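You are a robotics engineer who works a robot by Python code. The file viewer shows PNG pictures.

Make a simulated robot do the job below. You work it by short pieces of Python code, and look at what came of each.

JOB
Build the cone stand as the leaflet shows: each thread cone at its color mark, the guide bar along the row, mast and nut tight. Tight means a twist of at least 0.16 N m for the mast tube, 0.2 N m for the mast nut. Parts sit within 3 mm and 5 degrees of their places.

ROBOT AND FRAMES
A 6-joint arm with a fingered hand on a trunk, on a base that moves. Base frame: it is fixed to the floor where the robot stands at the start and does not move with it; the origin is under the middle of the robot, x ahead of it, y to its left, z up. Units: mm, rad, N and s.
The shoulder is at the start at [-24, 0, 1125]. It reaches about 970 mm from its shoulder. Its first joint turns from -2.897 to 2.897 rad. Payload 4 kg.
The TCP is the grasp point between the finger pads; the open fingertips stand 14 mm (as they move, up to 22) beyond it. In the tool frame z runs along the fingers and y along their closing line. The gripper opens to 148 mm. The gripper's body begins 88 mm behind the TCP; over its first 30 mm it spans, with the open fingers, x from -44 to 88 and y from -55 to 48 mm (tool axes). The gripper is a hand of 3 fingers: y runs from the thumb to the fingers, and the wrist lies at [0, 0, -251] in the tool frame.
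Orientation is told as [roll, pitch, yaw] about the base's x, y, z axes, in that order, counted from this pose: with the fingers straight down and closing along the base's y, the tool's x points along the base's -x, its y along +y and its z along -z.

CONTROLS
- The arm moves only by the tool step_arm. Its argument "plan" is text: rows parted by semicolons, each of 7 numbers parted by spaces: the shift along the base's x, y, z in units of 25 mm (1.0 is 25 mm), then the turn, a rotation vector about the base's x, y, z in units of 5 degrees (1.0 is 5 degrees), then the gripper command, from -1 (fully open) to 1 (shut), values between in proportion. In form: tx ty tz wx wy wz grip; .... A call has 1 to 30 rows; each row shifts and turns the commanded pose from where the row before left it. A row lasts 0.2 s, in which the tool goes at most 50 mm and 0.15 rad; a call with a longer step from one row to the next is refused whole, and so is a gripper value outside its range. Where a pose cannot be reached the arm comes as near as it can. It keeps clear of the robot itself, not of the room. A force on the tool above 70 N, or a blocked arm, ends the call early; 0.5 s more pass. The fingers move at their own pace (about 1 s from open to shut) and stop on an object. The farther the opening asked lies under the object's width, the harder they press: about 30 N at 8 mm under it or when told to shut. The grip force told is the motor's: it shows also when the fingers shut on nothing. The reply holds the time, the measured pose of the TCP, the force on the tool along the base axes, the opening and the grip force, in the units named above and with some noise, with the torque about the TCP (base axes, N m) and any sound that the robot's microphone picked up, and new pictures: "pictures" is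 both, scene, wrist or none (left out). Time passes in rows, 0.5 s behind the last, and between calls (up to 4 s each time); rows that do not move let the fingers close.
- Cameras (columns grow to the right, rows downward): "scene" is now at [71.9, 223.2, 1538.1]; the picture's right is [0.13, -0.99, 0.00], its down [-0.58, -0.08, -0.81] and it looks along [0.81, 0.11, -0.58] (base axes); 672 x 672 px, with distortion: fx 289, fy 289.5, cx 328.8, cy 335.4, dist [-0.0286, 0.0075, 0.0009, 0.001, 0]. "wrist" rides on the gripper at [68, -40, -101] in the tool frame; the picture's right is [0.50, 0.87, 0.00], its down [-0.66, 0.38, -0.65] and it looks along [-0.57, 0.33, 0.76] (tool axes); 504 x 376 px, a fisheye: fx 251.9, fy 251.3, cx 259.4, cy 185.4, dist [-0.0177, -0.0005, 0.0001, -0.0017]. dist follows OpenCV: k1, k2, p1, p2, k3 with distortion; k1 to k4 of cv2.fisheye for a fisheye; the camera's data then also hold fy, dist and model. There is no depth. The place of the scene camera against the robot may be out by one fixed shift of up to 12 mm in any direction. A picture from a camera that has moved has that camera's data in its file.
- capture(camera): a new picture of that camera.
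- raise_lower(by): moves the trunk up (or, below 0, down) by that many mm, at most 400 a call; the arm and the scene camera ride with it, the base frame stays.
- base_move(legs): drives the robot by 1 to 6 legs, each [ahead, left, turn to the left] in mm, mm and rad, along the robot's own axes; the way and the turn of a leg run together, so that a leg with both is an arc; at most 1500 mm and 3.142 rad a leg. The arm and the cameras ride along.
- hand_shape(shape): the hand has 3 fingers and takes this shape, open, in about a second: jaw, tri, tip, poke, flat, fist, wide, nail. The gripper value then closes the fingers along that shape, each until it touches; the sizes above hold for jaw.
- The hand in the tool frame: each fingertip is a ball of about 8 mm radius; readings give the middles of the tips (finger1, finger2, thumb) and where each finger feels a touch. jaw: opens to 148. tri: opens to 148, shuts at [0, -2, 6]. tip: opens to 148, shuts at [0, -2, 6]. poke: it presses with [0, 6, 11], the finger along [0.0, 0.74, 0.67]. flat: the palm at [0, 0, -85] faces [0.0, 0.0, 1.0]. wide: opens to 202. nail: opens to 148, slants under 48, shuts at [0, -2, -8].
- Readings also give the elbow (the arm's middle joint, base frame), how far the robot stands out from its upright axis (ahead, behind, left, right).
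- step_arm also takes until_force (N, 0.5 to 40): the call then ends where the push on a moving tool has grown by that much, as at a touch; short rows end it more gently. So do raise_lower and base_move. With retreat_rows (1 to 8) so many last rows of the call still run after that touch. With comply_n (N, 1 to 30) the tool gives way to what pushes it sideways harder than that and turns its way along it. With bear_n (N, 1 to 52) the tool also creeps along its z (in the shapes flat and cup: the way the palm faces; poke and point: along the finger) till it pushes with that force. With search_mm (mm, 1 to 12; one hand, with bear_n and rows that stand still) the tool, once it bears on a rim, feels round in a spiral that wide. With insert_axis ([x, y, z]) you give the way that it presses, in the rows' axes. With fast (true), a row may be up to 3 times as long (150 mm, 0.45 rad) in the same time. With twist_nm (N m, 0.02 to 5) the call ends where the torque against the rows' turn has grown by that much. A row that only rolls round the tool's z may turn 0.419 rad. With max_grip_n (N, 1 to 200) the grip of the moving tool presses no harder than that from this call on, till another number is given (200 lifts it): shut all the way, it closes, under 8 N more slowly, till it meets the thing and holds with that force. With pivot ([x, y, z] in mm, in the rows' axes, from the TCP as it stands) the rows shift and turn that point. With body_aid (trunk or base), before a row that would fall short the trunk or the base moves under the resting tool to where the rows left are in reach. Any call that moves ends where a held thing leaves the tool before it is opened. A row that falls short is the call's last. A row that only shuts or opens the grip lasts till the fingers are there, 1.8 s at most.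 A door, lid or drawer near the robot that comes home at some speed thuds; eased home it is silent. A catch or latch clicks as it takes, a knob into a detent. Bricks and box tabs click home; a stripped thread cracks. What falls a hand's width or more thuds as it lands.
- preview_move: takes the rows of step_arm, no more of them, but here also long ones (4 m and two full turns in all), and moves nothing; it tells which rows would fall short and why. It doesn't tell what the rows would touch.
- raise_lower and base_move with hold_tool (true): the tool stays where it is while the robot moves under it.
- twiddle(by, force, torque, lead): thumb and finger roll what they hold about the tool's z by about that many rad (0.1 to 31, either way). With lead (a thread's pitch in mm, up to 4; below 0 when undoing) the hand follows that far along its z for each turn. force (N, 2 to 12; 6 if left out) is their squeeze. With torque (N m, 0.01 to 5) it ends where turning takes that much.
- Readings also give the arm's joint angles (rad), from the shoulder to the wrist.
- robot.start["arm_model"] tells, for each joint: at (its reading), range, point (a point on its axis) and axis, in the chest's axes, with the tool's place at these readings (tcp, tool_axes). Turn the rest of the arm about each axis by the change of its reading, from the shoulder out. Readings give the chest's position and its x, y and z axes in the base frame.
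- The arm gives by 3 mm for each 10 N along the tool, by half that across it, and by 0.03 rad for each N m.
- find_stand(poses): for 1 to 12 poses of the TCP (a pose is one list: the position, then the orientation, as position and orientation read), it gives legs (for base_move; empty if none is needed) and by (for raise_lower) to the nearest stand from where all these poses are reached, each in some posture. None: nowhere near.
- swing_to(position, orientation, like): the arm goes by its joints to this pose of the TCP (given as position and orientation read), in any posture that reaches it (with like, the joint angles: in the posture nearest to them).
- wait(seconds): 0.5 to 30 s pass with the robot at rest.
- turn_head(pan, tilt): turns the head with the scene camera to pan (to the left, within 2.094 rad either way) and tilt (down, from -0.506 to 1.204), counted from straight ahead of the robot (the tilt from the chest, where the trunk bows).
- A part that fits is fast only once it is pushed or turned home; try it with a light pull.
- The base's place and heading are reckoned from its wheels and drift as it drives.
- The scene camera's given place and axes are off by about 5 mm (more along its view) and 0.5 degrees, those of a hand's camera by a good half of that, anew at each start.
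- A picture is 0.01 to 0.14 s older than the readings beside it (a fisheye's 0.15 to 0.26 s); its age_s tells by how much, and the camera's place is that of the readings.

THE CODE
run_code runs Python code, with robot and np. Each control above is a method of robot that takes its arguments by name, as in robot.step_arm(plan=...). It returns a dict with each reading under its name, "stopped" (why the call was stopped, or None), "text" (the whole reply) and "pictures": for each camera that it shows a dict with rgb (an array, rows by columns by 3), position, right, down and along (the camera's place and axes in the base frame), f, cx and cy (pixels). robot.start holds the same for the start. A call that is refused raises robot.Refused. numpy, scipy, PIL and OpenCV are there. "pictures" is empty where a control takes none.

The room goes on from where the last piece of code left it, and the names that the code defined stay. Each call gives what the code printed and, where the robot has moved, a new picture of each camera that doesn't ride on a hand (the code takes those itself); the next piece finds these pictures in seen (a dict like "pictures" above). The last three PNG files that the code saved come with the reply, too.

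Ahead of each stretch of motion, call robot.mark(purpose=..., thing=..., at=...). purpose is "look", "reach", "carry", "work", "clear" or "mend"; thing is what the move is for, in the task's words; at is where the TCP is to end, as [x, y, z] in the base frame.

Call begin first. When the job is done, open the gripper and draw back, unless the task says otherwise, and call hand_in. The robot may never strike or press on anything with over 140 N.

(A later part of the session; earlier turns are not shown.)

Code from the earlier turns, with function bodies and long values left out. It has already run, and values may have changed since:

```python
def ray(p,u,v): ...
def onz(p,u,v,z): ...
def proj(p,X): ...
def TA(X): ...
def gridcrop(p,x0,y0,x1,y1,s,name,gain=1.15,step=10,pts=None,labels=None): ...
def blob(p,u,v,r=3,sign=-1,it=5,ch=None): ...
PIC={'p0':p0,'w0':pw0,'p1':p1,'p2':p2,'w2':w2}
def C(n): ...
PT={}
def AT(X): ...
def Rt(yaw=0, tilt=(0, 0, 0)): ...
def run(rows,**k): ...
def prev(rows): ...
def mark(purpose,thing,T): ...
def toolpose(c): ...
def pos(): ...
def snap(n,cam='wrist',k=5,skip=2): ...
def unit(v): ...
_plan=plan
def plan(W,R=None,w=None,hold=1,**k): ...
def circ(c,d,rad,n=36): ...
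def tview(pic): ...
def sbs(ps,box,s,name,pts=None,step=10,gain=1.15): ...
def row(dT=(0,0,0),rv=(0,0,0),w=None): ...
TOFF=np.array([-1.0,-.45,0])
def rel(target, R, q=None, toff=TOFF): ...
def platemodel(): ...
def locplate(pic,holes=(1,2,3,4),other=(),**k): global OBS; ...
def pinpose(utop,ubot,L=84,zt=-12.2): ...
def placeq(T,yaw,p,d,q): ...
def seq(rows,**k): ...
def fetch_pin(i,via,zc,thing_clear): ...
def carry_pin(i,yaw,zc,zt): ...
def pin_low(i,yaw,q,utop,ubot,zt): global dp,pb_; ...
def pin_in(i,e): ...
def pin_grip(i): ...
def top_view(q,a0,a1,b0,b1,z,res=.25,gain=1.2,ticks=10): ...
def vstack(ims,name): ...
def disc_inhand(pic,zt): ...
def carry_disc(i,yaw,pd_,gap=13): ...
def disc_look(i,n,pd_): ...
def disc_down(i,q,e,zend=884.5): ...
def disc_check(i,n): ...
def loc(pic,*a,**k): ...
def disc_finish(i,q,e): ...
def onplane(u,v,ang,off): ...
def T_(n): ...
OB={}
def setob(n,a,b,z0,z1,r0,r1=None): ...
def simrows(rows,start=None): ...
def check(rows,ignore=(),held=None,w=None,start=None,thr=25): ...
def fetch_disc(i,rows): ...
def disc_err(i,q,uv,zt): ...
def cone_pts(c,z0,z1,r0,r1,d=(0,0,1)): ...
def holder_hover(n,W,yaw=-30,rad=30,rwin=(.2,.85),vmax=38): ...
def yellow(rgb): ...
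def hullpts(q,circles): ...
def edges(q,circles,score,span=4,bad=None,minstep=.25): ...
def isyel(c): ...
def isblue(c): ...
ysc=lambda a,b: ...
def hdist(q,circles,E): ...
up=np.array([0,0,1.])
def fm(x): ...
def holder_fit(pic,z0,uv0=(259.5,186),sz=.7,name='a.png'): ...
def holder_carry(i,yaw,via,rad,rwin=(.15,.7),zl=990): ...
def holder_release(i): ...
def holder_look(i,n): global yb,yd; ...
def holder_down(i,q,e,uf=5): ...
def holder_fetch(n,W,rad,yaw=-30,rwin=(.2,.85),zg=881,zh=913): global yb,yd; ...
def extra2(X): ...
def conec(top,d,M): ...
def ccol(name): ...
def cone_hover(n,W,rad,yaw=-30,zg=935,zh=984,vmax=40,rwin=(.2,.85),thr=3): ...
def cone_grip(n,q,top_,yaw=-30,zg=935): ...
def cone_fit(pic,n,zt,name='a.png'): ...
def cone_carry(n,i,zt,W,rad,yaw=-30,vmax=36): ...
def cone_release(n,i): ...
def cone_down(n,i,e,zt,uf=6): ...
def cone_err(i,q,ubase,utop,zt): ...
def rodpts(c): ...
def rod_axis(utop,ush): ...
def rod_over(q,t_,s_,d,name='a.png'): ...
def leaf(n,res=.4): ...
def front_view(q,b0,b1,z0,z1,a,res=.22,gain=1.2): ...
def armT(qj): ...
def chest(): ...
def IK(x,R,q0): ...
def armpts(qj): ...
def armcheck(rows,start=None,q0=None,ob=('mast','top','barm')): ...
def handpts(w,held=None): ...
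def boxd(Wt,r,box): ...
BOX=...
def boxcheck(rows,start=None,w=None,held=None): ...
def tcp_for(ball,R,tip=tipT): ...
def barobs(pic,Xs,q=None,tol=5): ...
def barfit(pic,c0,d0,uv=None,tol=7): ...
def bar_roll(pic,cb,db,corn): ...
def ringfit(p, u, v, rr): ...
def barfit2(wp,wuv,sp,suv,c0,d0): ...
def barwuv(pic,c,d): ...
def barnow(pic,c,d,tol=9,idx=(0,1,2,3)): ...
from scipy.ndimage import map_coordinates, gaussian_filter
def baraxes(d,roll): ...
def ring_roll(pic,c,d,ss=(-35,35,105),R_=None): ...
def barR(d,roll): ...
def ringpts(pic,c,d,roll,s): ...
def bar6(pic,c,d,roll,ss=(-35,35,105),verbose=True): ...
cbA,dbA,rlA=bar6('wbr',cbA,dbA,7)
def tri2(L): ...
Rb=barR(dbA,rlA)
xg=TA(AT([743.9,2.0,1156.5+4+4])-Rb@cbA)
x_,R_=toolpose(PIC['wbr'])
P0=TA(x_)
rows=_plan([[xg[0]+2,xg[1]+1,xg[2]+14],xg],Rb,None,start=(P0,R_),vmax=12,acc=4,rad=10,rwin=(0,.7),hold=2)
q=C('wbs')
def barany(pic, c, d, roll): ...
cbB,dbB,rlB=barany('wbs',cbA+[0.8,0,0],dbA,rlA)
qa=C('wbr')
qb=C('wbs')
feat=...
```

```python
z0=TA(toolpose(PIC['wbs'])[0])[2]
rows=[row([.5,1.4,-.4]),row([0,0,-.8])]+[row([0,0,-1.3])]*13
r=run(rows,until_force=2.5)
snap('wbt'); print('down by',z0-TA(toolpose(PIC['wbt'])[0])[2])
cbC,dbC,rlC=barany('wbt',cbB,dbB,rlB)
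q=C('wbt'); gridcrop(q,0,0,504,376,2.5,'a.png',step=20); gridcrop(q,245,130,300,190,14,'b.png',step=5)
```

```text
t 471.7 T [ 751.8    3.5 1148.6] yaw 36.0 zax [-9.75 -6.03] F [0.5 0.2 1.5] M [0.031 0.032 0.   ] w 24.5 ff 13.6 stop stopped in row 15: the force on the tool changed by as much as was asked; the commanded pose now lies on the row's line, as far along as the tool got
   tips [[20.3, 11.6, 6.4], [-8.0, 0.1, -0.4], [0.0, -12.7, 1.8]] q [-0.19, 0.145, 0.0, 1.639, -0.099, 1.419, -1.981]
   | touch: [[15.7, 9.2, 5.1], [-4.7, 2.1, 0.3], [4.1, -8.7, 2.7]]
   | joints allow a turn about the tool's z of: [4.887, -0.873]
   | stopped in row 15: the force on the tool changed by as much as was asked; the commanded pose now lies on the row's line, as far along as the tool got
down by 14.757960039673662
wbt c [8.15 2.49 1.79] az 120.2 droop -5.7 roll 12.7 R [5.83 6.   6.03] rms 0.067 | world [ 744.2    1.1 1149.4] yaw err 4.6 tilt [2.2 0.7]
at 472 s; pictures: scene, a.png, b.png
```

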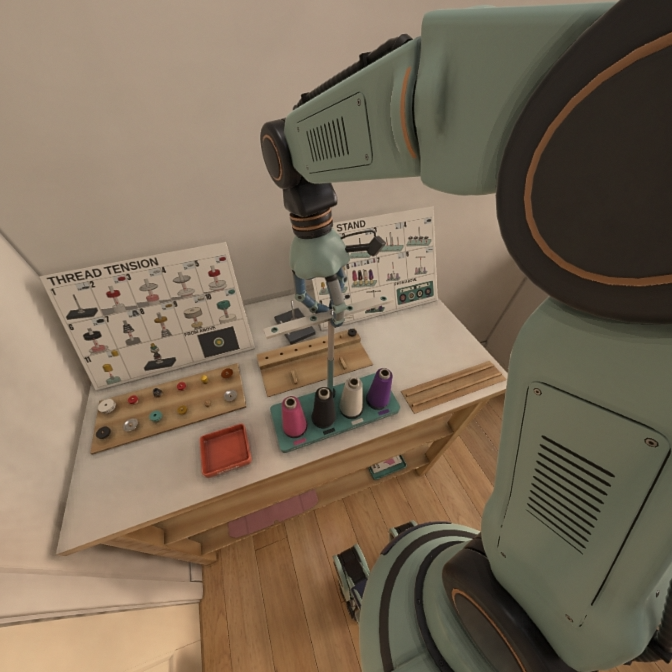

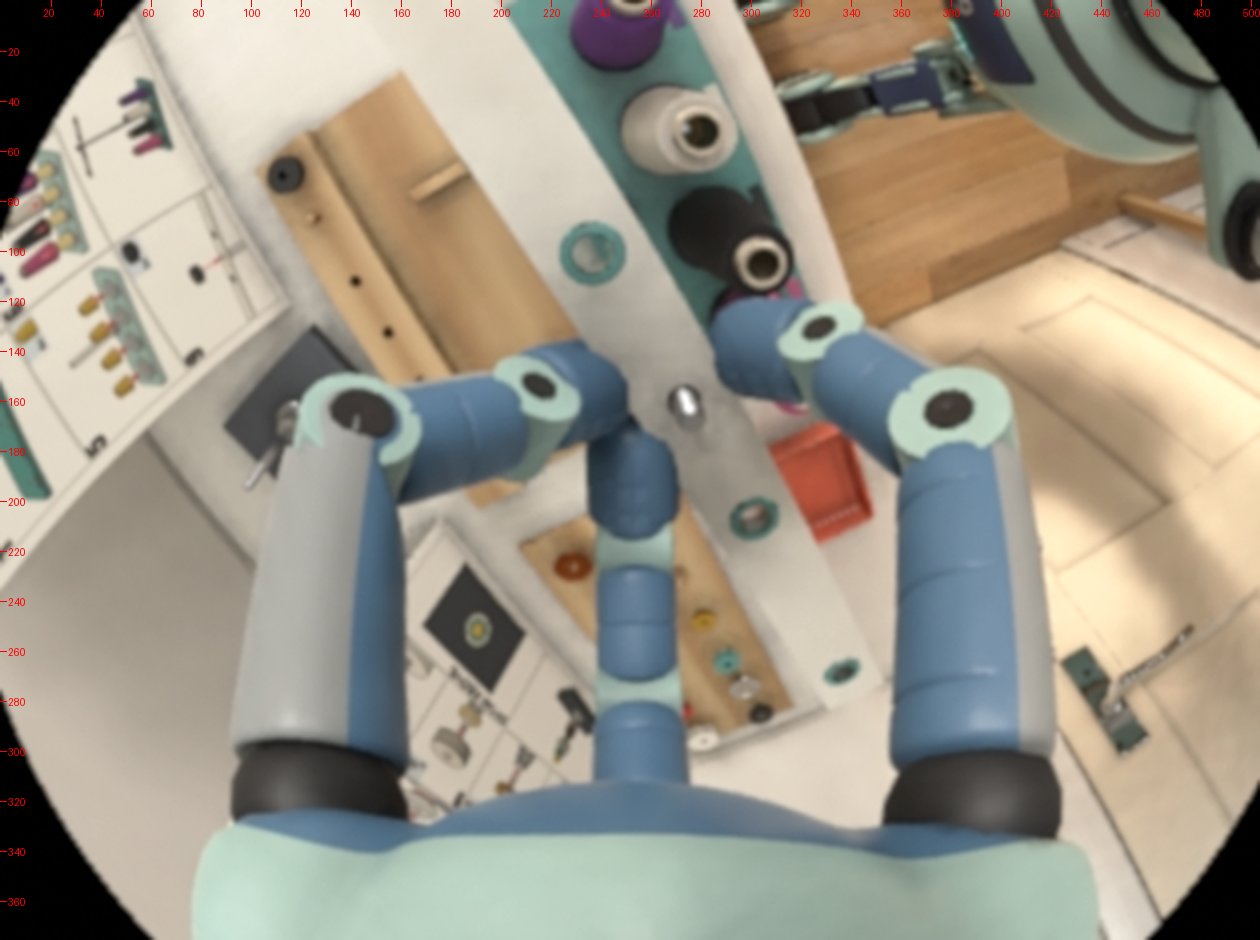

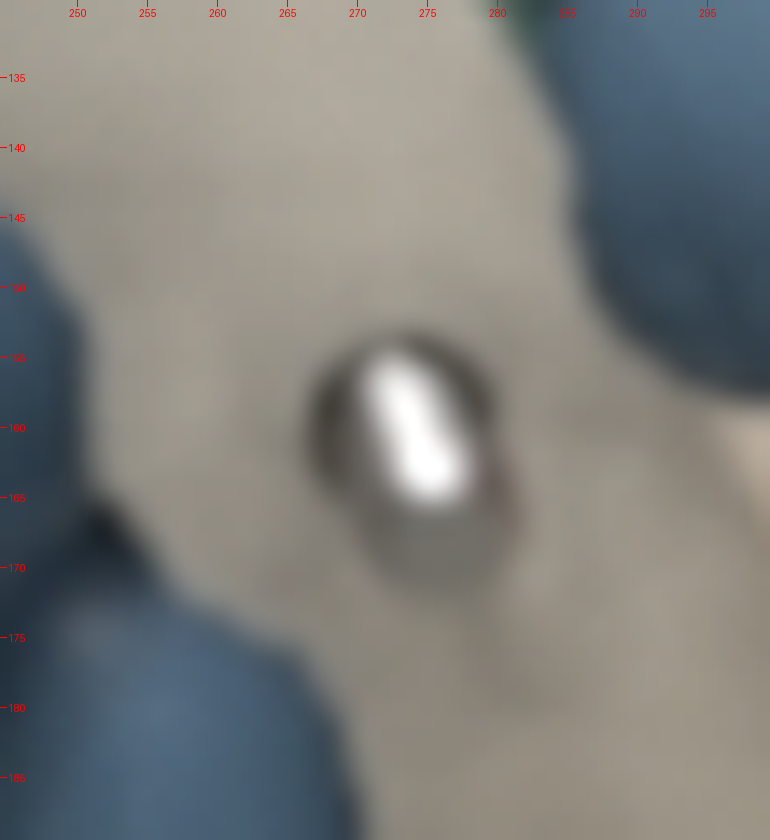

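```python
x_,R_=toolpose(PIC['wbt']); pv=(R_@cbC)
mark('work','guide bar',pos())
r=run([row([0,0,-.2],[0,0,-1.8]),row([0,0,-.2],[0,0,-2.2]),row()],pivot=[float(v) for v in pv])
snap('wbu'); cbD,dbD,rlD=barany('wbu',cbC,dbC,rlC)
```

```text
t 472.5 T [ 751.8    3.9 1149.1] yaw 32.1 zax [-10.25  -5.5 ] F [ 0.6 -0.2  3.1] M [-0.016  0.047  0.01 ] w 24.6 ff 14.5 stop None
   tips [[19.3, 10.5, 6.5], [-8.0, 0.1, -0.4], [0.0, -12.7, 1.8]] q [-0.182, 0.148, 0.0, 1.635, -0.086, 1.424, -1.925]
   | touch: [[15.7, 7.3, 5.3], [-3.6, 2.1, 0.7], [4.1, -9.6, 3.1]]
   | joints allow a turn about the tool's z of: [4.887, -1.047]
wbu c [7.7  2.48 1.26] az 122.9 droop -6.3 roll 10.3 R [5.83 6.01 6.15] rms 0.054 | world [ 744.     0.4 1150.2] yaw err -2.0 tilt [0.1 0.5]
at 472 s; pictures: scene
```

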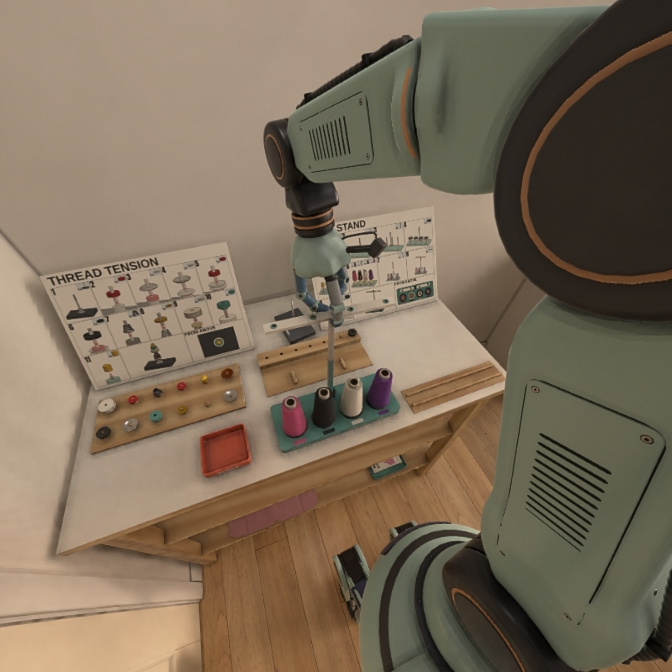

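```python
x_,R_=toolpose(PIC['wbu']); pv=(R_@cbD)
r=run([row([0,0,.3],[0,0,2.0]),row()],pivot=[float(v) for v in pv])
snap('wbv'); cbE,dbE,rlE=barany('wbv',cbD,dbD,rlD)
P0=pos(); mark('clear','guide bar',[P0[0]+5,P0[1],1190])
r=run([row(w=27),row(w=34),row(w=44),row(w=52)])
snap('wbw'); cbF,dbF,rlF=barany('wbw',cbE,dbE,rlE)
gridcrop(C('wbw'),0,0,504,376,2.5,'a.png',step=20)
```

```text
t 472.9 T [ 751.7    3.9 1149.4] yaw 34.1 zax [-9.56 -5.98] F [-0.7 -0.3  0.9] M [-0.016  0.047 -0.02 ] w 24.6 ff 13.8 stop None
   tips [[19.3, 10.5, 6.5], [-8.0, 0.1, -0.4], [0.0, -12.7, 1.8]] q [-0.187, 0.143, 0.0, 1.642, -0.098, 1.414, -1.95]
   | touch: [[15.9, 8.2, 5.3], [-3.3, 2.3, 1.0], [3.9, -9.4, 2.7]]
   | joints allow a turn about the tool's z of: [4.887, -1.047]
wbv c [7.55 2.48 1.73] az 123.3 droop -6.6 roll 9.6 R [5.86 6.04 6.14] rms 0.063 | world [ 743.2    1.2 1150.4] yaw err -0.5 tilt [-0.1  0.7]
t 474.9 T [ 751.8    3.7 1149.1] yaw 34.1 zax [-9.56 -5.98] F [ 0.4  0.9 -0.1] M [-0.003  0.022  0.03 ] w 51.8 ff 0.0 stop None
   tips [[30.0, 17.4, 6.1], [-29.8, 16.8, 6.1], [-0.1, -33.7, 5.8]] q [-0.187, 0.141, 0.0, 1.644, -0.098, 1.412, -1.95]
   | mean force: [-0.06, 0.11, 0.37]
   | joints allow a turn about the tool's z of: [4.887, -1.047]
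wbw c [8.2  2.81 1.16] az 122.8 droop -6.5 roll 10.7 R [5.83 5.94 6.11] rms 0.06 | world [ 742.8    1.  1150.8] yaw err 0.0 tilt [1.  0.6]
at 475 s; pictures: scene, a.png
```

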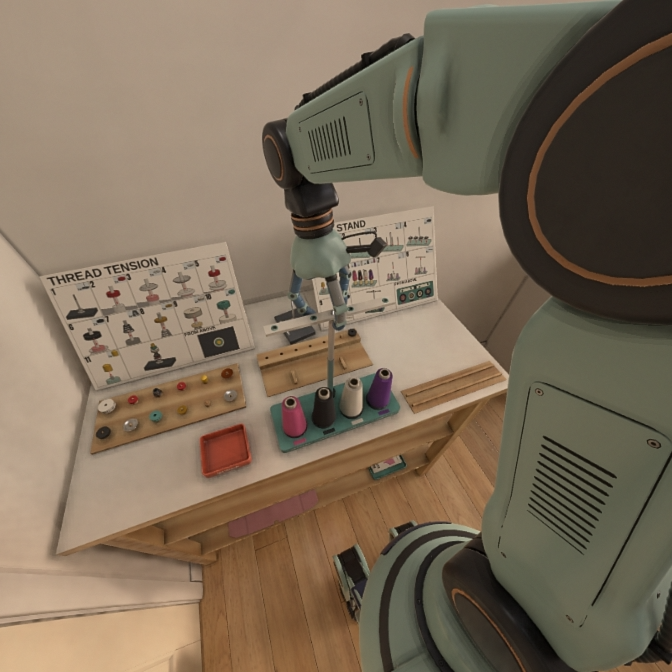

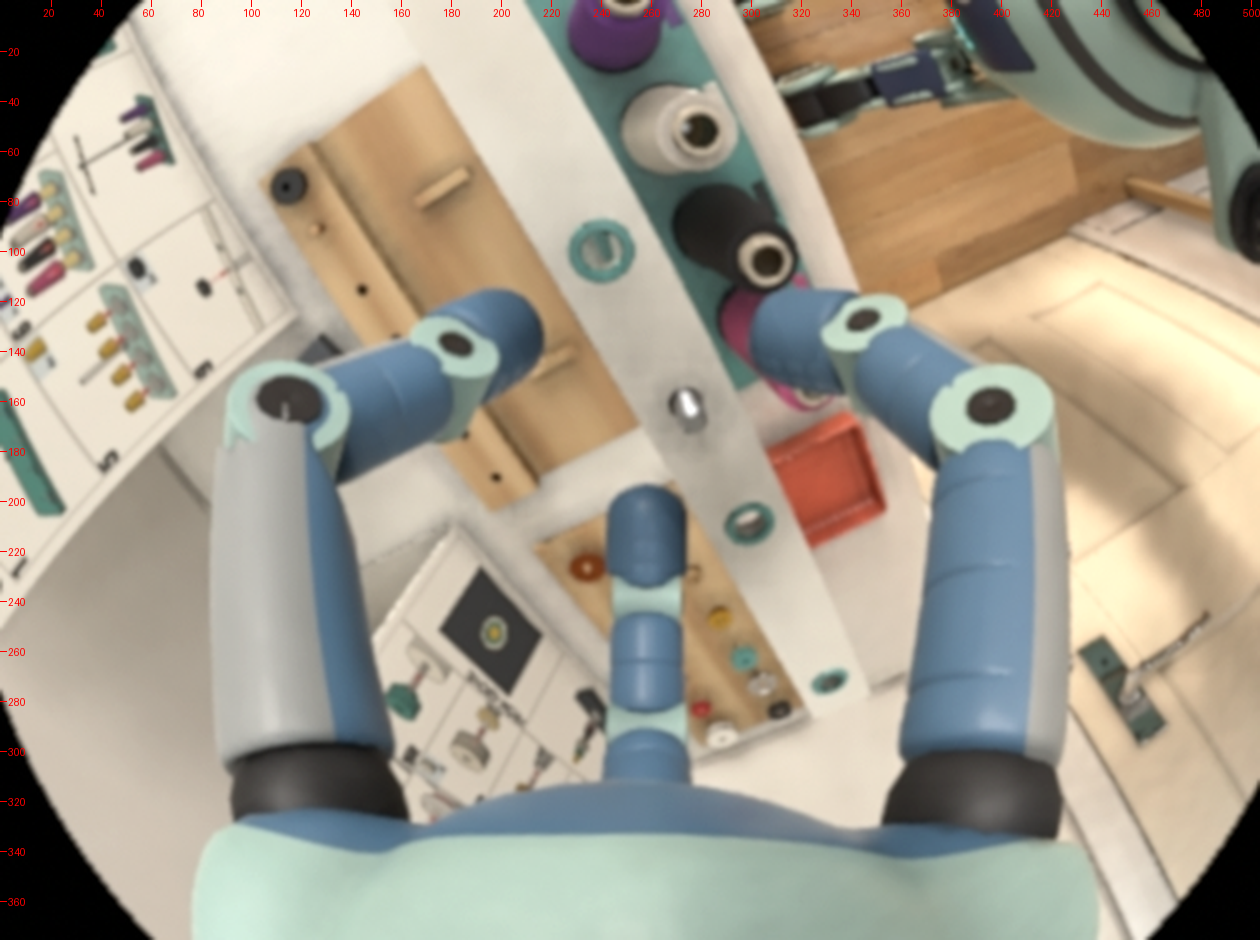

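```python
print(T_('nut'), TOFF)
N=T_('nut'); L=[]
for n,box in(('wbn',(195,228,245,278)),('wbo',(195,245,245,295)),('wbq',(195,222,245,272))):
    q_=C(n); L.append((q_,box,circ(AT([N[0],N[1],882]),up,12.5,24)+circ(AT([N[0],N[1],870]),up,12.5,24)+circ(AT([N[0],N[1],882]),up,3,8)))
sbs([l[0] for l in L],[l[1] for l in L],10,'a.png',[l[2] for l in L],5,1.5)
for i,s in enumerate(np.arange(-120,121,10)): setob('barm%d'%i,743.8-0.0103*s,2+s,1144,1150,11)
for yw in(30,45):
    st=(AT([N[0],N[1],885.]),Rt(yw)); armcheck([row(w=46)],st); check([row(w=46)],start=st,w=46,thr=45,ignore=('nut',)); boxcheck([row(w=46)],st,w=46)
```

```text
[ 912.50504212 -128.0495941   881.33113763] [-1.   -0.45  0.  ]
forearm {'barm0': (39.6, 0), 'barm1': (39.8, 0), 'barm2': (40.9, 0)} q7 -2.24 -2.24 q5 0.02 0.02 q6 0.83 0.83
clear {'peg': (7.7, 'f2', 0)}
boxes {'block': (0.5, 'f2', 0), 'board': (17.8, 'f1', 0), 'table': (22.0, 'f1', 0)}
forearm {'barm0': (39.6, 0), 'barm1': (39.8, 0), 'barm2': (40.9, 0)} q7 -2.5 -2.5 q5 0.02 0.02 q6 0.83 0.83
clear {'peg': (-1.6, 'f2', 0), 'leaflet': (42.9, 'th', 0)}
boxes {'block': (0.5, 'f2', 0), 'board': (17.8, 'f1', 0), 'table': (22.0, 'f1', 0)}
at 475 s; pictures: a.png
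```

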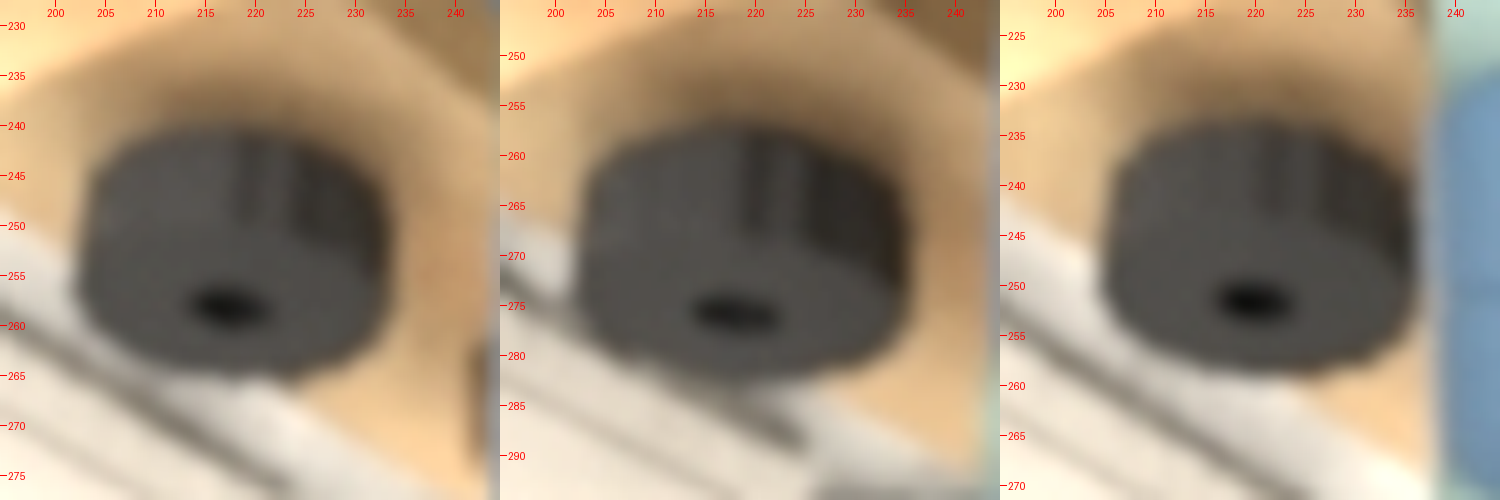

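```python
for n,uh,ub,ul,ur in(('wbn',(217.3,258.2),(217.5,240.2),(202,255),(233.7,255.5)),('wbo',(218,276),(219,257),(202,273),(235.8,274)),('wbq',(220,251.6),(220.5,233.5),(204.4,249),(236.3,249))):
    q_=C(n); o=TA(q_['position']); r_=TA(unit(ray(q_,*uh))); t=np.hypot(N[0]-o[0],N[1]-o[1])/np.hypot(r_[0],r_[1]); X=o+r_*t
    rad=np.arccos(unit(ray(q_,*ul))@unit(ray(q_,*ur)))/2*t
    r2=TA(unit(ray(q_,*ub))); t2=(np.hypot(N[0]-o[0],N[1]-o[1])-rad)/np.hypot(r2[0],r2[1]); print(n,X.round(1),'radius',rad.round(2),'bottom z',(o+r2*t2)[2].round(1),'height',(X[2]-(o+r2*t2)[2]).round(1))
print(TA(toolpose(PIC['wbw'])[0]))
for yw in(20,30,75,80,90):
    st=(AT([N[0],N[1],885.]),Rt(yw)); print(yw); check([row(w=42)],start=st,w=42,thr=45,ignore=('nut',))
for yw in(30,60,75,85,-90,-200,-240):
    st=(AT([744,2,1165.]),Rt(yw)); print(yw); armcheck([row(w=42)],st,q0=[-.18,.14,0,1.64,0,1.4,-1.57-np.radians(yw)+.18])
```

```text
wbn [ 912.4 -128.   881. ] radius 12.54 bottom z 872.2 height 8.8
wbo [ 911.8 -127.4  882.2] radius 12.49 bottom z 872.9 height 9.3
wbq [ 912.  -127.6  882.1] radius 12.51 bottom z 873.6 height 8.6
[ 751.22136391    3.27888913 1150.32087175]
20
clear {'peg': (13.6, 'f2', 0)}
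30
clear {'peg': (7.7, 'f2', 0)}
75
clear {'peg': (-1.9, 'f2', 0), 'leaflet': (35.0, 'th', 0)}
80
clear {'peg': (0.9, 'f2', 0), 'leaflet': (34.3, 'th', 0)}
90
clear {'peg': (6.8, 'f2', 0), 'leaflet': (33.8, 'th', 0)}
30
forearm {'tops': (207.1, 0), 'barm11': (213.6, 0), 'barm12': (213.6, 0)} q7 -1.94 -1.94 q5 -0.02 -0.02 q6 1.24 1.24
60
forearm {'tops': (207.1, 0), 'barm11': (213.6, 0), 'barm12': (213.6, 0)} q7 -2.47 -2.47 q5 -0.02 -0.02 q6 1.24 1.24
75
forearm {'tops': (207.1, 0), 'barm11': (213.6, 0), 'barm12': (213.6, 0)} q7 -2.73 -2.73 q5 -0.02 -0.02 q6 1.24 1.24
85
forearm {'tops': (207.1, 0), 'barm11': (213.6, 0), 'barm12': (213.6, 0)} q7 -2.9 -2.9 q5 -0.02 -0.02 q6 1.24 1.24
-90
forearm {'tops': (207.1, 0), 'barm11': (213.6, 0), 'barm12': (213.6, 0)} q7 0.15 0.15 q5 -0.02 -0.02 q6 1.24 1.24
-200
forearm {'tops': (207.1, 0), 'barm11': (213.6, 0), 'barm12': (213.6, 0)} q7 2.07 2.07 q5 -0.02 -0.02 q6 1.24 1.24
-240
forearm {'tops': (207.1, 0), 'barm11': (213.6, 0), 'barm12': (213.6, 0)} q7 2.77 2.77 q5 -0.02 -0.02 q6 1.24 1.24
at 475 s; pictures: none, as the robot has not moved
```

```python
BOX['block']=(887.5,937,-146.5,150,848,872.3)
P0=pos(); Rn=Rt(22); xh=np.array([N[0],N[1],912.])
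rows=plan([[P0[0]+3,P0[1]+2,1205],[880,-95,1185],[910,-126,1020],xh],Rn,44,rwin=(.15,.7),gwin=(.3,.8),hold=2,rad=45,vmax=42,acc=12); print(len(rows))
c_=check(rows,thr=30,ignore=()); boxcheck(rows); armcheck(rows); prev(rows)
bb=[ (n,v) for n,v in OB.items() if n.startswith('barm')]
```

```text
17
clear {'barm15': (1.5, 'f2', 0), 'barm16': (3.3, 'f2', 0), 'barm14': (4.1, 'f2', 0), 'barm9': (5.4, 'th', 0), 'barm10': (6.4, 'th', 0), 'barm12': (7.0, 'f1', 0), 'barm17': (7.7, 'f2', 0), 'barm8': (8.1, 'th', 0), 'barm11': (8.5, 'f1', 0), 'barm13': (9.2, 'f1', 0), 'topc': (10.9, 'f1', 0), 'barm18': (12.8, 'f2', 0), 'barm7': (13.7, 'th', 0), 'tops': (14.7, 'f1', 1), 'mast': (15.2, 'f1', 0), 'barm19': (19.0, 'f2', 0), 'peg': (20.5, 'f2', 16), 'barm6': (20.6, 'th', 0), 'nut': (20.8, 'f2', 16), 'barm20': (26.1, 'f2', 0), 'barm5': (28.2, 'th', 0)}
boxes {}
forearm {'barm0': (54.5, 14), 'barm1': (54.8, 16), 'barm2': (55.8, 14)} q7 -2.1 -1.95 q5 -0.1 0.02 q6 0.88 1.55
every row is in reach
fingertips at the last pose, as now bent (base frame): [[875.0, 151.0, 905.0], [920.0, 188.0, 904.0], [930.0, 130.0, 904.0]]
at 475 s; pictures: scene
```

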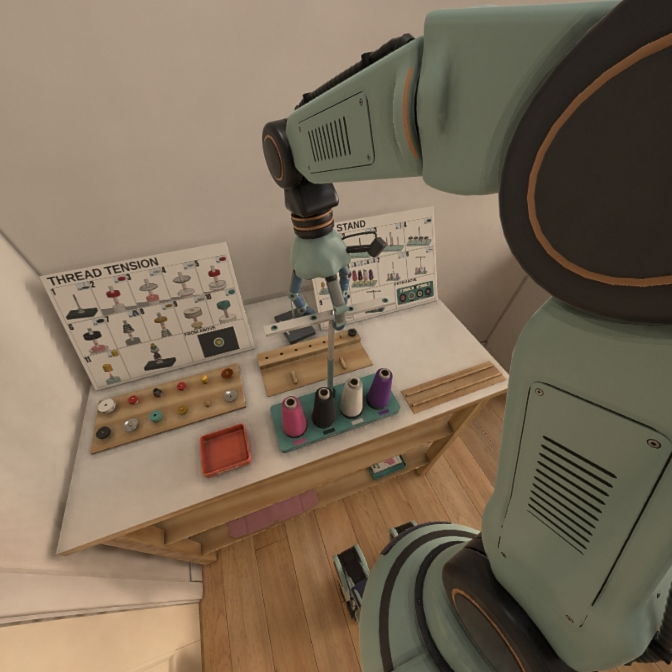

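```python
sr=simrows(rows); st=sr[14][:2]
c_=check(rows[3:],start=st,w=50,thr=35)
if c_>15:
    mark('reach','mast nut',[N[0],N[1],888]); run(rows); snap('wna'); snap('sna','scene',k=10,skip=0)
    q=C('wna'); gridcrop(q,180,70,340,230,6,'a.png',step=10,pts=circ(AT([N[0],N[1],881.5]),up,12.5,24)+[AT([N[0],N[1],881.5])],gain=1.3)
```

```text
clear {'peg': (20.5, 'f2', 13), 'nut': (22.6, 'f2', 13), 'tops': (33.5, 'f1', 0)}
t 478.4 T [ 914.9 -125.9  910.8] yaw 21.9 zax [-0.45 -0.12] F [ 1.2  0.4 -0.7] M [-0.013  0.025  0.   ] w 44.3 ff 0.0 stop None
   tips [[26.3, 15.6, 6.2], [-25.7, 13.9, 6.5], [0.7, -29.6, 6.3]] q [0.129, 0.702, 0.0, 1.422, 0.021, 0.895, -2.093]
   | mean force: [-0.07, 0.22, 0.36]
   | joints allow a turn about the tool's z of: [5.061, -0.873]
at 478 s; pictures: scene, a.png
```

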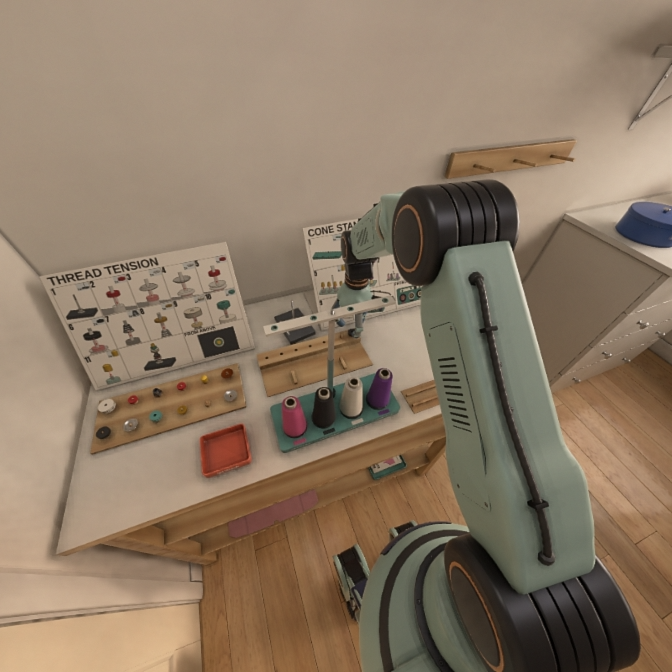

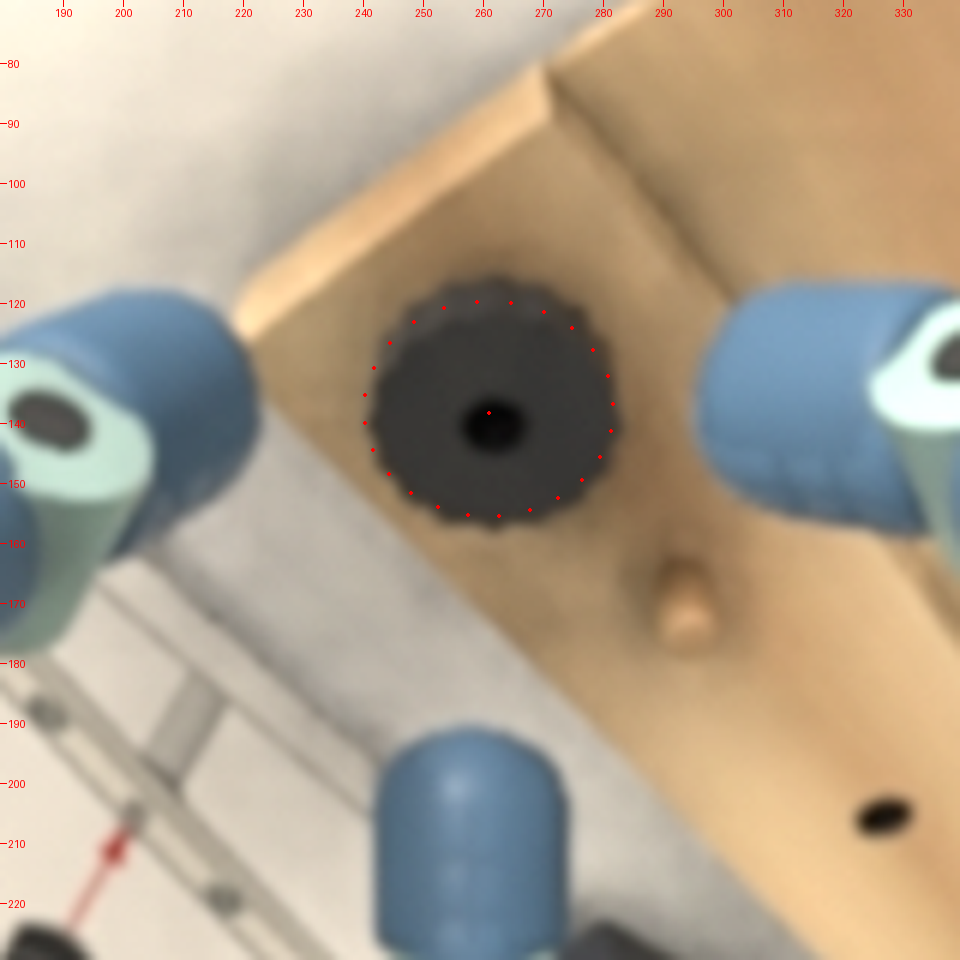

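```python
u=blob(PIC['wna'],261.7,140.5,5.5); Nn=TA(onz(q,*u,881.7)); x_,R_=toolpose(PIC['wna']); print(u,Nn,TA(x_))
tgt=TA(AT([Nn[0],Nn[1],892])-R_@TOFF); d=tgt-TA(x_); print(d)
rows=[row([d[0]*.55,d[1]*.55,d[2]*.25],[0.06,-.2,0]),row([d[0]*.45,d[1]*.45,d[2]*.45],[0.06,-.2,0]),row([0,0,d[2]*.3])]+[row([0,0,-1.2])]*7
r=run(rows,until_force=2)
snap('wnb'); tq=tview('wnb'); gridcrop(tq,180,90,340,230,6,'a.png',step=10,gain=1.3)
```

```text
(261.73990684194473, 140.33700385595117) [ 912.94547987 -126.72729114  881.7       ] [ 914.12503903 -126.54869416  911.40478052]
[ -2.27520311  -0.13404869 -19.39584798]
t 481.2 T [ 910.8 -127.7  885.6] yaw 21.9 zax [0.44 0.3 ] F [0.4 0.2 2.4] M [ 0.07  -0.012  0.02 ] w 43.6 ff 0.1 stop stopped in row 10: the force on the tool changed by as much as was asked; the commanded pose now lies on the row's line, as far along as the tool got
   tips [[26.3, 15.6, 6.2], [-25.9, 14.3, 6.1], [0.7, -29.6, 6.3]] q [0.134, 0.728, 0.0, 1.452, 0.033, 0.826, -2.107]
   | touch: [-, [-24.0, 14.7, 14.6], -]
   | joints allow a turn about the tool's z of: [5.061, -0.873]
   | stopped in row 10: the force on the tool changed by as much as was asked; the commanded pose now lies on the row's line, as far along as the tool got
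at 481 s; pictures: scene, a.png
```

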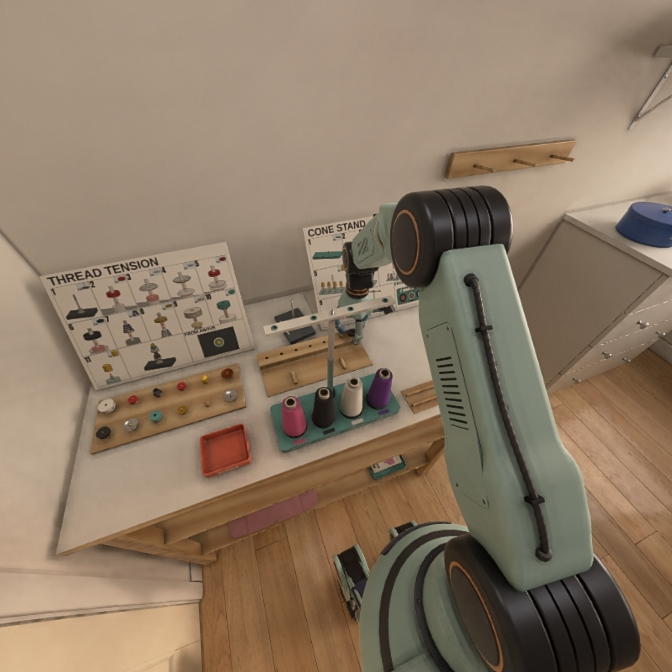

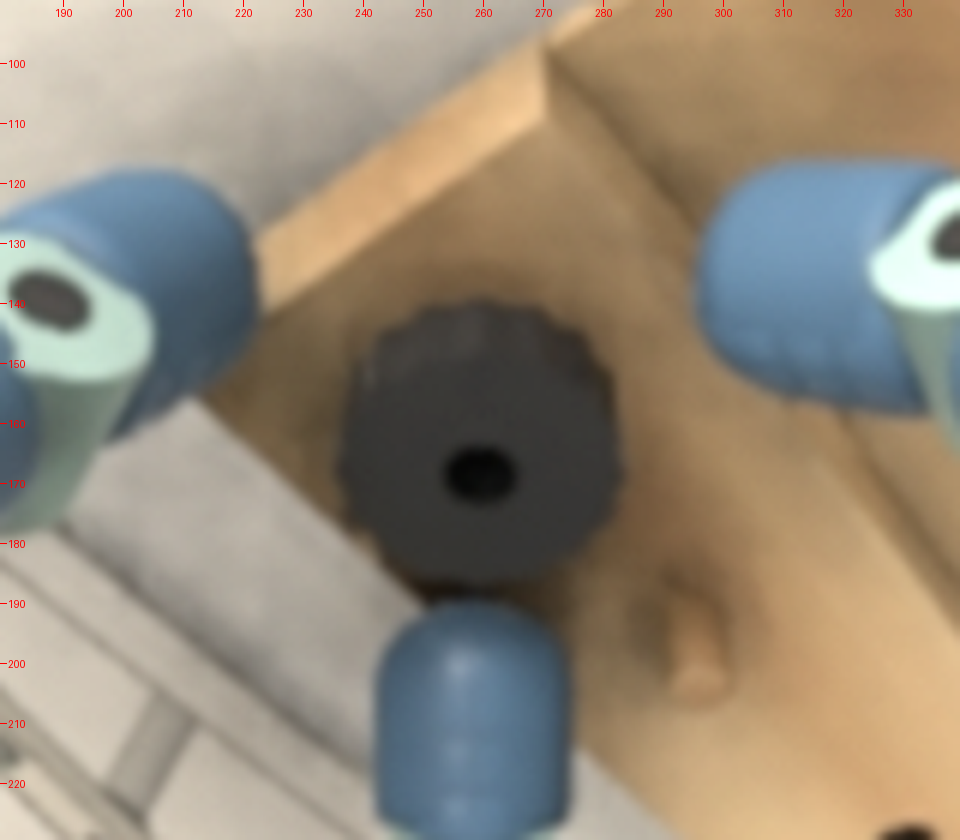

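```python
def nutfit(pic,u0,v0,Rn_=12.45,zs=None):
    # centre of the nut's top in the tool frame, from its hole and its width
    tq=tview(pic); u=blob(PIC[pic],u0,v0,6); print(pic,'hole',np.round(u,2),[ (z_,onz(tq,*u,z_).round(1)[:2]) for z_ in (zs or(3,5))]); return u
u=nutfit('wnb',259.4,168.5); print(TA(toolpose(PIC['wnb'])[0]))
r=run([row([0,0,.8])]+[row(w=8)]*2,max_grip_n=16)
snap('wnc'); nutfit('wnc',*u)
if all(np.hypot(t[0],t[1])>13 for t in r['fingertips']):
    mark('carry','mast nut',[744,2,1169])
    r=run([row([0,0,2]),row([0,0,5]),row([0,0,8]),row([0,0,6]),row(),row()],until_force=8); snap('wnd')
    sbs([tview('wnc'),tview('wnd')],[(205,110,315,220)]*2,6.5,'a.png',([],[]),10,1.4)
```

```text
wnb hole [259.38 168.47] [(3, array([-0.8, -0.3])), (5, array([-2.1,  0.5]))]
[ 910.72175235 -128.81160878  885.46846623]
t 482.5 T [ 910.6 -127.7  885.8] yaw 21.9 zax [0.23 0.34] F [-0.8 -0.7  0.9] M [ 0.026 -0.019  0.   ] w 22.4 ff 15.7 stop None
   tips [[16.3, 8.7, 5.1], [-15.0, 8.9, 4.9], [1.2, -17.0, 5.4]] q [0.134, 0.728, 0.0, 1.452, 0.031, 0.827, -2.105]
   | mean force: [-0.23, -0.45, -0.12]
   | touch: [[12.4, 5.7, 5.5], [-10.9, 7.1, 4.7], [0.7, -12.1, 5.7]]
   | joints allow a turn about the tool's z of: [5.061, -0.873]
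wnc hole [260.49 168.01] [(3, array([-0.3,  0.1])), (5, array([-1.6,  0.8]))]
t 484.0 T [ 911.2 -127.5  906.6] yaw 21.9 zax [0.23 0.34] F [ 0.3 -0.5  0.1] M [-0.003 -0.01   0.03 ] w 22.4 ff 15.9 stop None
   tips [[16.3, 8.7, 5.1], [-15.0, 8.9, 4.9], [1.2, -17.0, 5.4]] q [0.134, 0.693, 0.0, 1.449, 0.03, 0.866, -2.103]
   | mean force: [0.07, -0.13, 0.19]
   | touch: [[11.9, 6.3, 5.6], [-11.2, 7.0, 5.8], [0.2, -12.1, 5.4]]
   | joints allow a turn about the tool's z of: [5.061, -0.873]
at 484 s; pictures: scene, a.png
```

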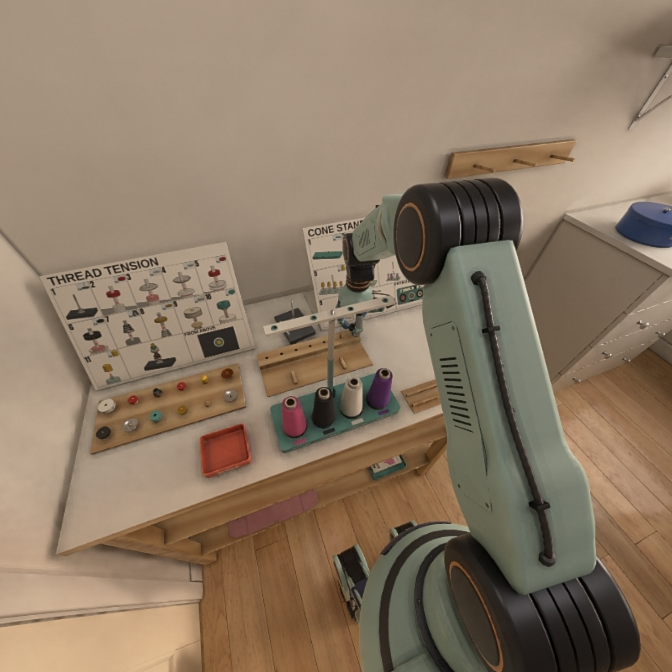

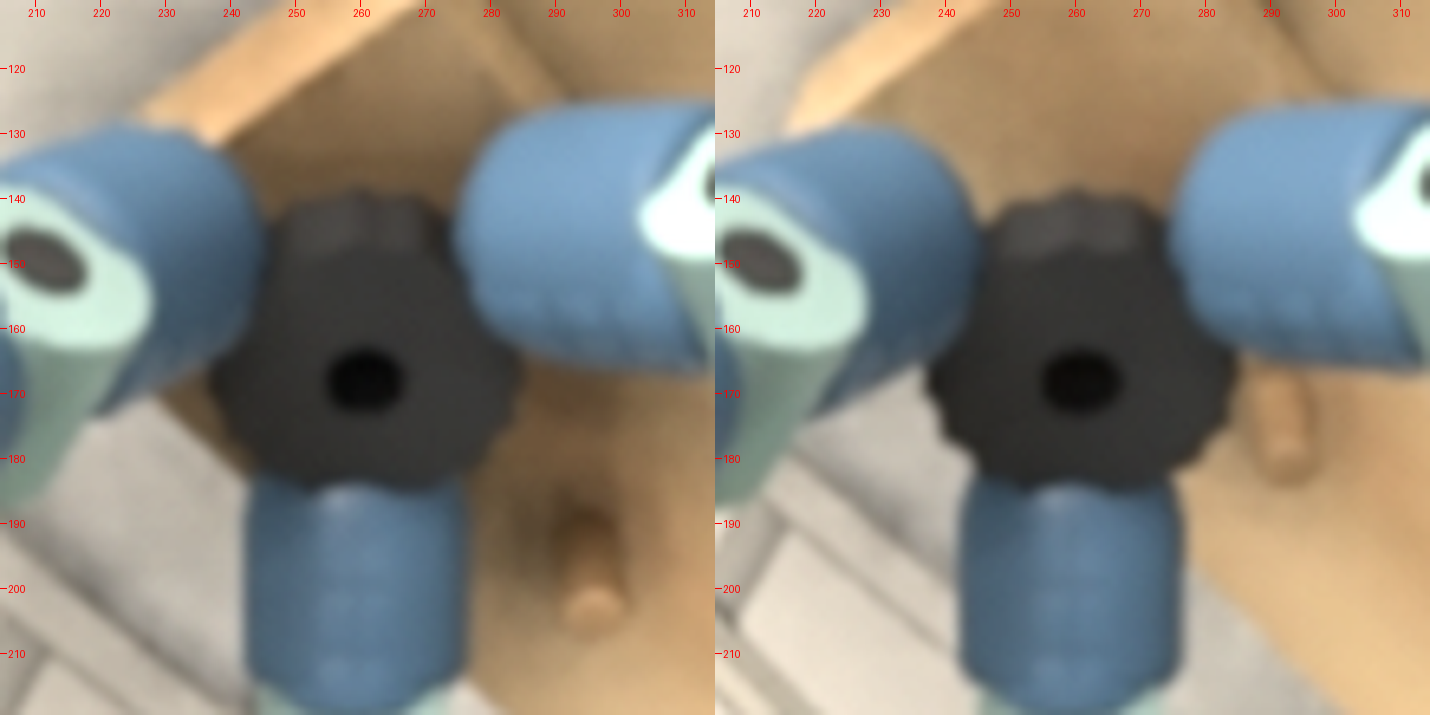

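```python
tq=tview('wnd'); nt=onz(tq,260.5,168.1,3.6); print(nt)
for v_ in(139,149.3):
    r_=unit(ray(tq,260,v_)); o=tq['position']; t=(np.hypot(*(o[:2]-nt[:2]))-12.5)/np.hypot(*r_[:2]); print((o+r_*t).round(1))
OB.pop('nut',None)
P0=pos(); Rn=Rt(84); xh=TA(AT([743.7,1.5,1157+25])-Rn@np.array([nt[0],nt[1],14.6])); print(xh)
rows=plan([[905,-120,1150],[810,-35,1222],xh],Rn,None,rwin=(.1,.85),hold=2,rad=70,vmax=42,acc=11); print(len(rows))
c_=check(rows[1:],start=simrows(rows)[4][:2],w=22,held=[[0,0,9,13]],thr=45); armcheck(rows); prev(rows)
if c_>14:
    run(rows); snap('wne'); snap('sne','scene',k=10,skip=0); q=C('wne')
    gridcrop(q,0,0,504,376,2.5,'a.png',step=20,pts=[PT['mstud']]); gridcrop(q,225,95,295,190,10,'b.png',step=5,pts=circ(PT['mstud'],up,3,16)+circ(PT['mstud']-[0,0,7.5],up,3.3,16))
```

```text
[-0.72937152  0.31382085  3.6       ]
[ 9.9 -6.2 12.4]
[ 9.9 -6.2  2.3]
[ 743.93586162    0.74182084 1196.6       ]
17
clear {'tops': (18.1, 'held', 13), 'barm11': (24.6, 'held', 13), 'barm12': (24.6, 'held', 13), 'barm13': (24.6, 'held', 13), 'peg': (24.9, 'f2', 0), 'barm10': (25.4, 'held', 15), 'barm14': (26.0, 'held', 15), 'barm9': (28.6, 'held', 15), 'barm15': (29.7, 'held', 13), 'topc': (30.5, 'held', 13), 'barm8': (33.7, 'held', 13), 'barm16': (34.4, 'f2', 13), 'mast': (35.6, 'held', 13), 'barm17': (38.4, 'f2', 13), 'barm7': (38.6, 'f1', 13), 'barm6': (43.2, 'f1', 12), 'barm18': (44.0, 'f2', 15)}
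forearm {'barm0': (54.3, 0), 'barm1': (54.7, 0), 'barm2': (55.8, 0)} q7 -2.92 -2.1 q5 -0.02 0.03 q6 0.88 1.42
every row is in reach
fingertips at the last pose, as now bent (base frame): [[703.0, 210.0, 1191.0], [696.0, 240.0, 1191.0], [725.0, 231.0, 1191.0]]
t 487.6 T [ 743.1    0.7 1195.4] yaw 84.4 zax [-0.23  0.02] F [-0.  -0.7  0.5] M [0.022 0.035 0.01 ] w 22.2 ff 16.2 stop None
   tips [[16.3, 8.7, 5.1], [-15.0, 8.9, 4.9], [1.2, -17.0, 5.4]] q [-0.14, -0.024, 0.0, 1.709, -0.017, 1.328, -2.899]
   | mean force: [-0.11, 0.3, -0.03]
   | touch: [[12.2, 5.7, 4.5], [-11.2, 5.3, 4.6], [-0.5, -12.2, 5.9]]
   | joints allow a turn about the tool's z of: [5.76, 0.0]
at 488 s; pictures: scene, a.png, b.png
```

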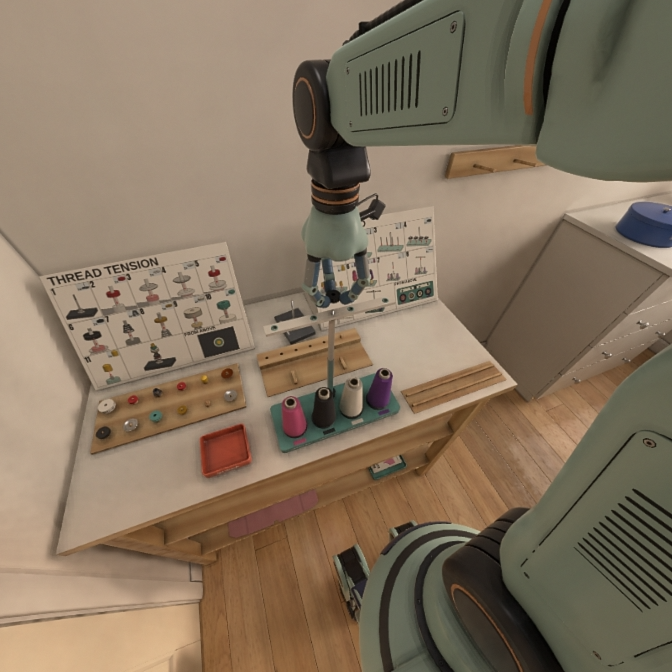

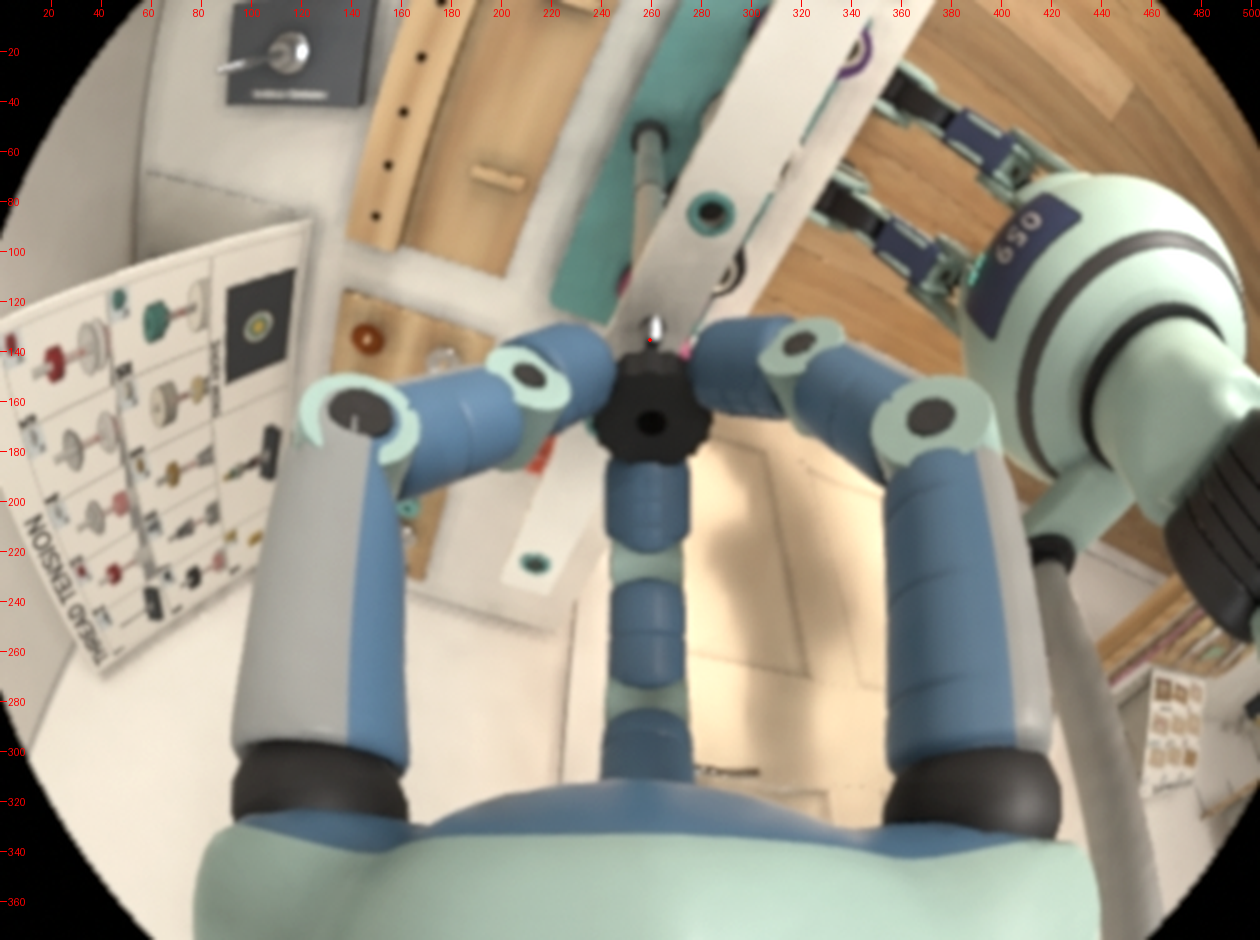

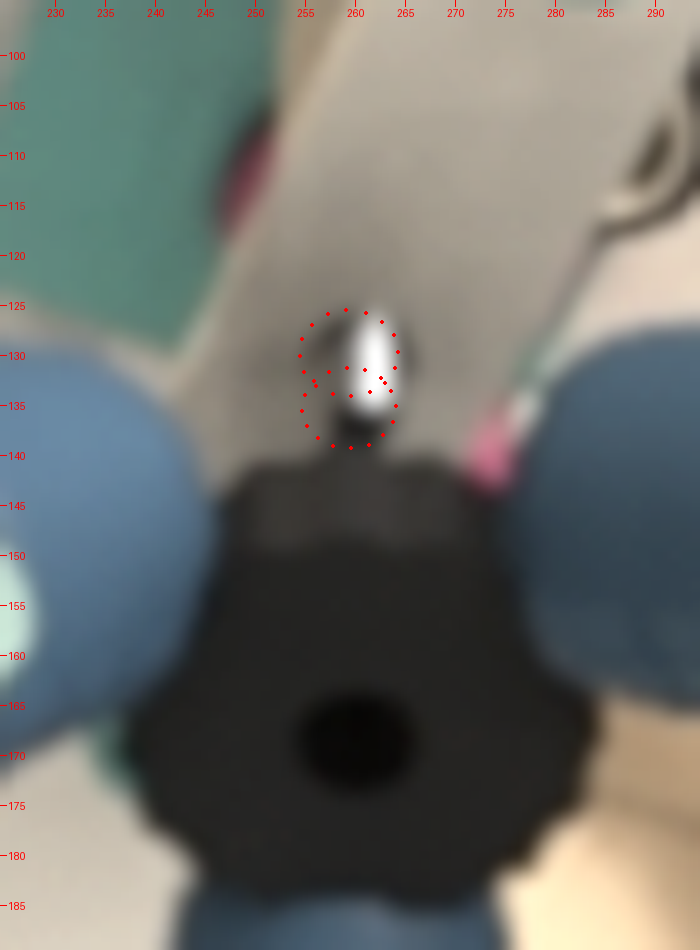

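```python
x_,R_=toolpose(PIC['wne']); tq=tview('wne'); print(TA(x_))
un=blob(PIC['wne'],260.1,168.5,6); nt=onz(tq,*un,3.0); print('nut',un,nt,TA(x_+R_@nt))
u3=ringfit(PIC['wne'],284,85,9.5); u1=ringfit(PIC['wne'],213.5,225,7); print(u3,u1)
for z_ in(1148,1149,1150,1151,1152):
    A=TA(onz(q,*u3,z_)); B_=TA(onz(q,*u1,z_)); L=np.linalg.norm(A-B_); print(z_,L.round(1),(A*.75+B_*.25).round(2),np.degrees(np.arctan2(-(B_-A)[0],(B_-A)[1])).round(2),'hole',TA(onz(q,260.5,130.3,z_-.5)).round(2),'top',TA(onz(q,260.3,136,z_+6.5)).round(2))
```

```text
[ 743.94400634    0.28701606 1196.30932201]
nut (260.1968054142756, 168.68312815538374) [-0.749566    0.14355634  3.        ] [ 743.86229856    1.0493729  1193.31022323]
(284.21812596006146, 85.11290322580645) (213.8085808580858, 224.97359735973598)
1148 142.6 [ 742.77    2.65 1148.  ] 0.49 hole [ 742.76    2.72 1147.5 ] top [ 742.69    3.23 1154.5 ]
1149 141.6 [ 742.99    2.16 1149.  ] 0.49 hole [ 742.98    2.24 1148.5 ] top [ 742.93    2.72 1155.5 ]
1150 140.7 [ 743.22    1.67 1150.  ] 0.49 hole [ 743.21    1.75 1149.5 ] top [ 743.17    2.2  1156.5 ]
1151 139.7 [ 743.45    1.18 1151.  ] 0.49 hole [ 743.44    1.26 1150.5 ] top [ 743.41    1.69 1157.5 ]
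1152 138.8 [ 743.68    0.69 1152.  ] 0.49 hole [ 743.66    0.77 1151.5 ] top [ 743.65    1.17 1158.5 ]
at 488 s; pictures: none, as the robot has not moved
```

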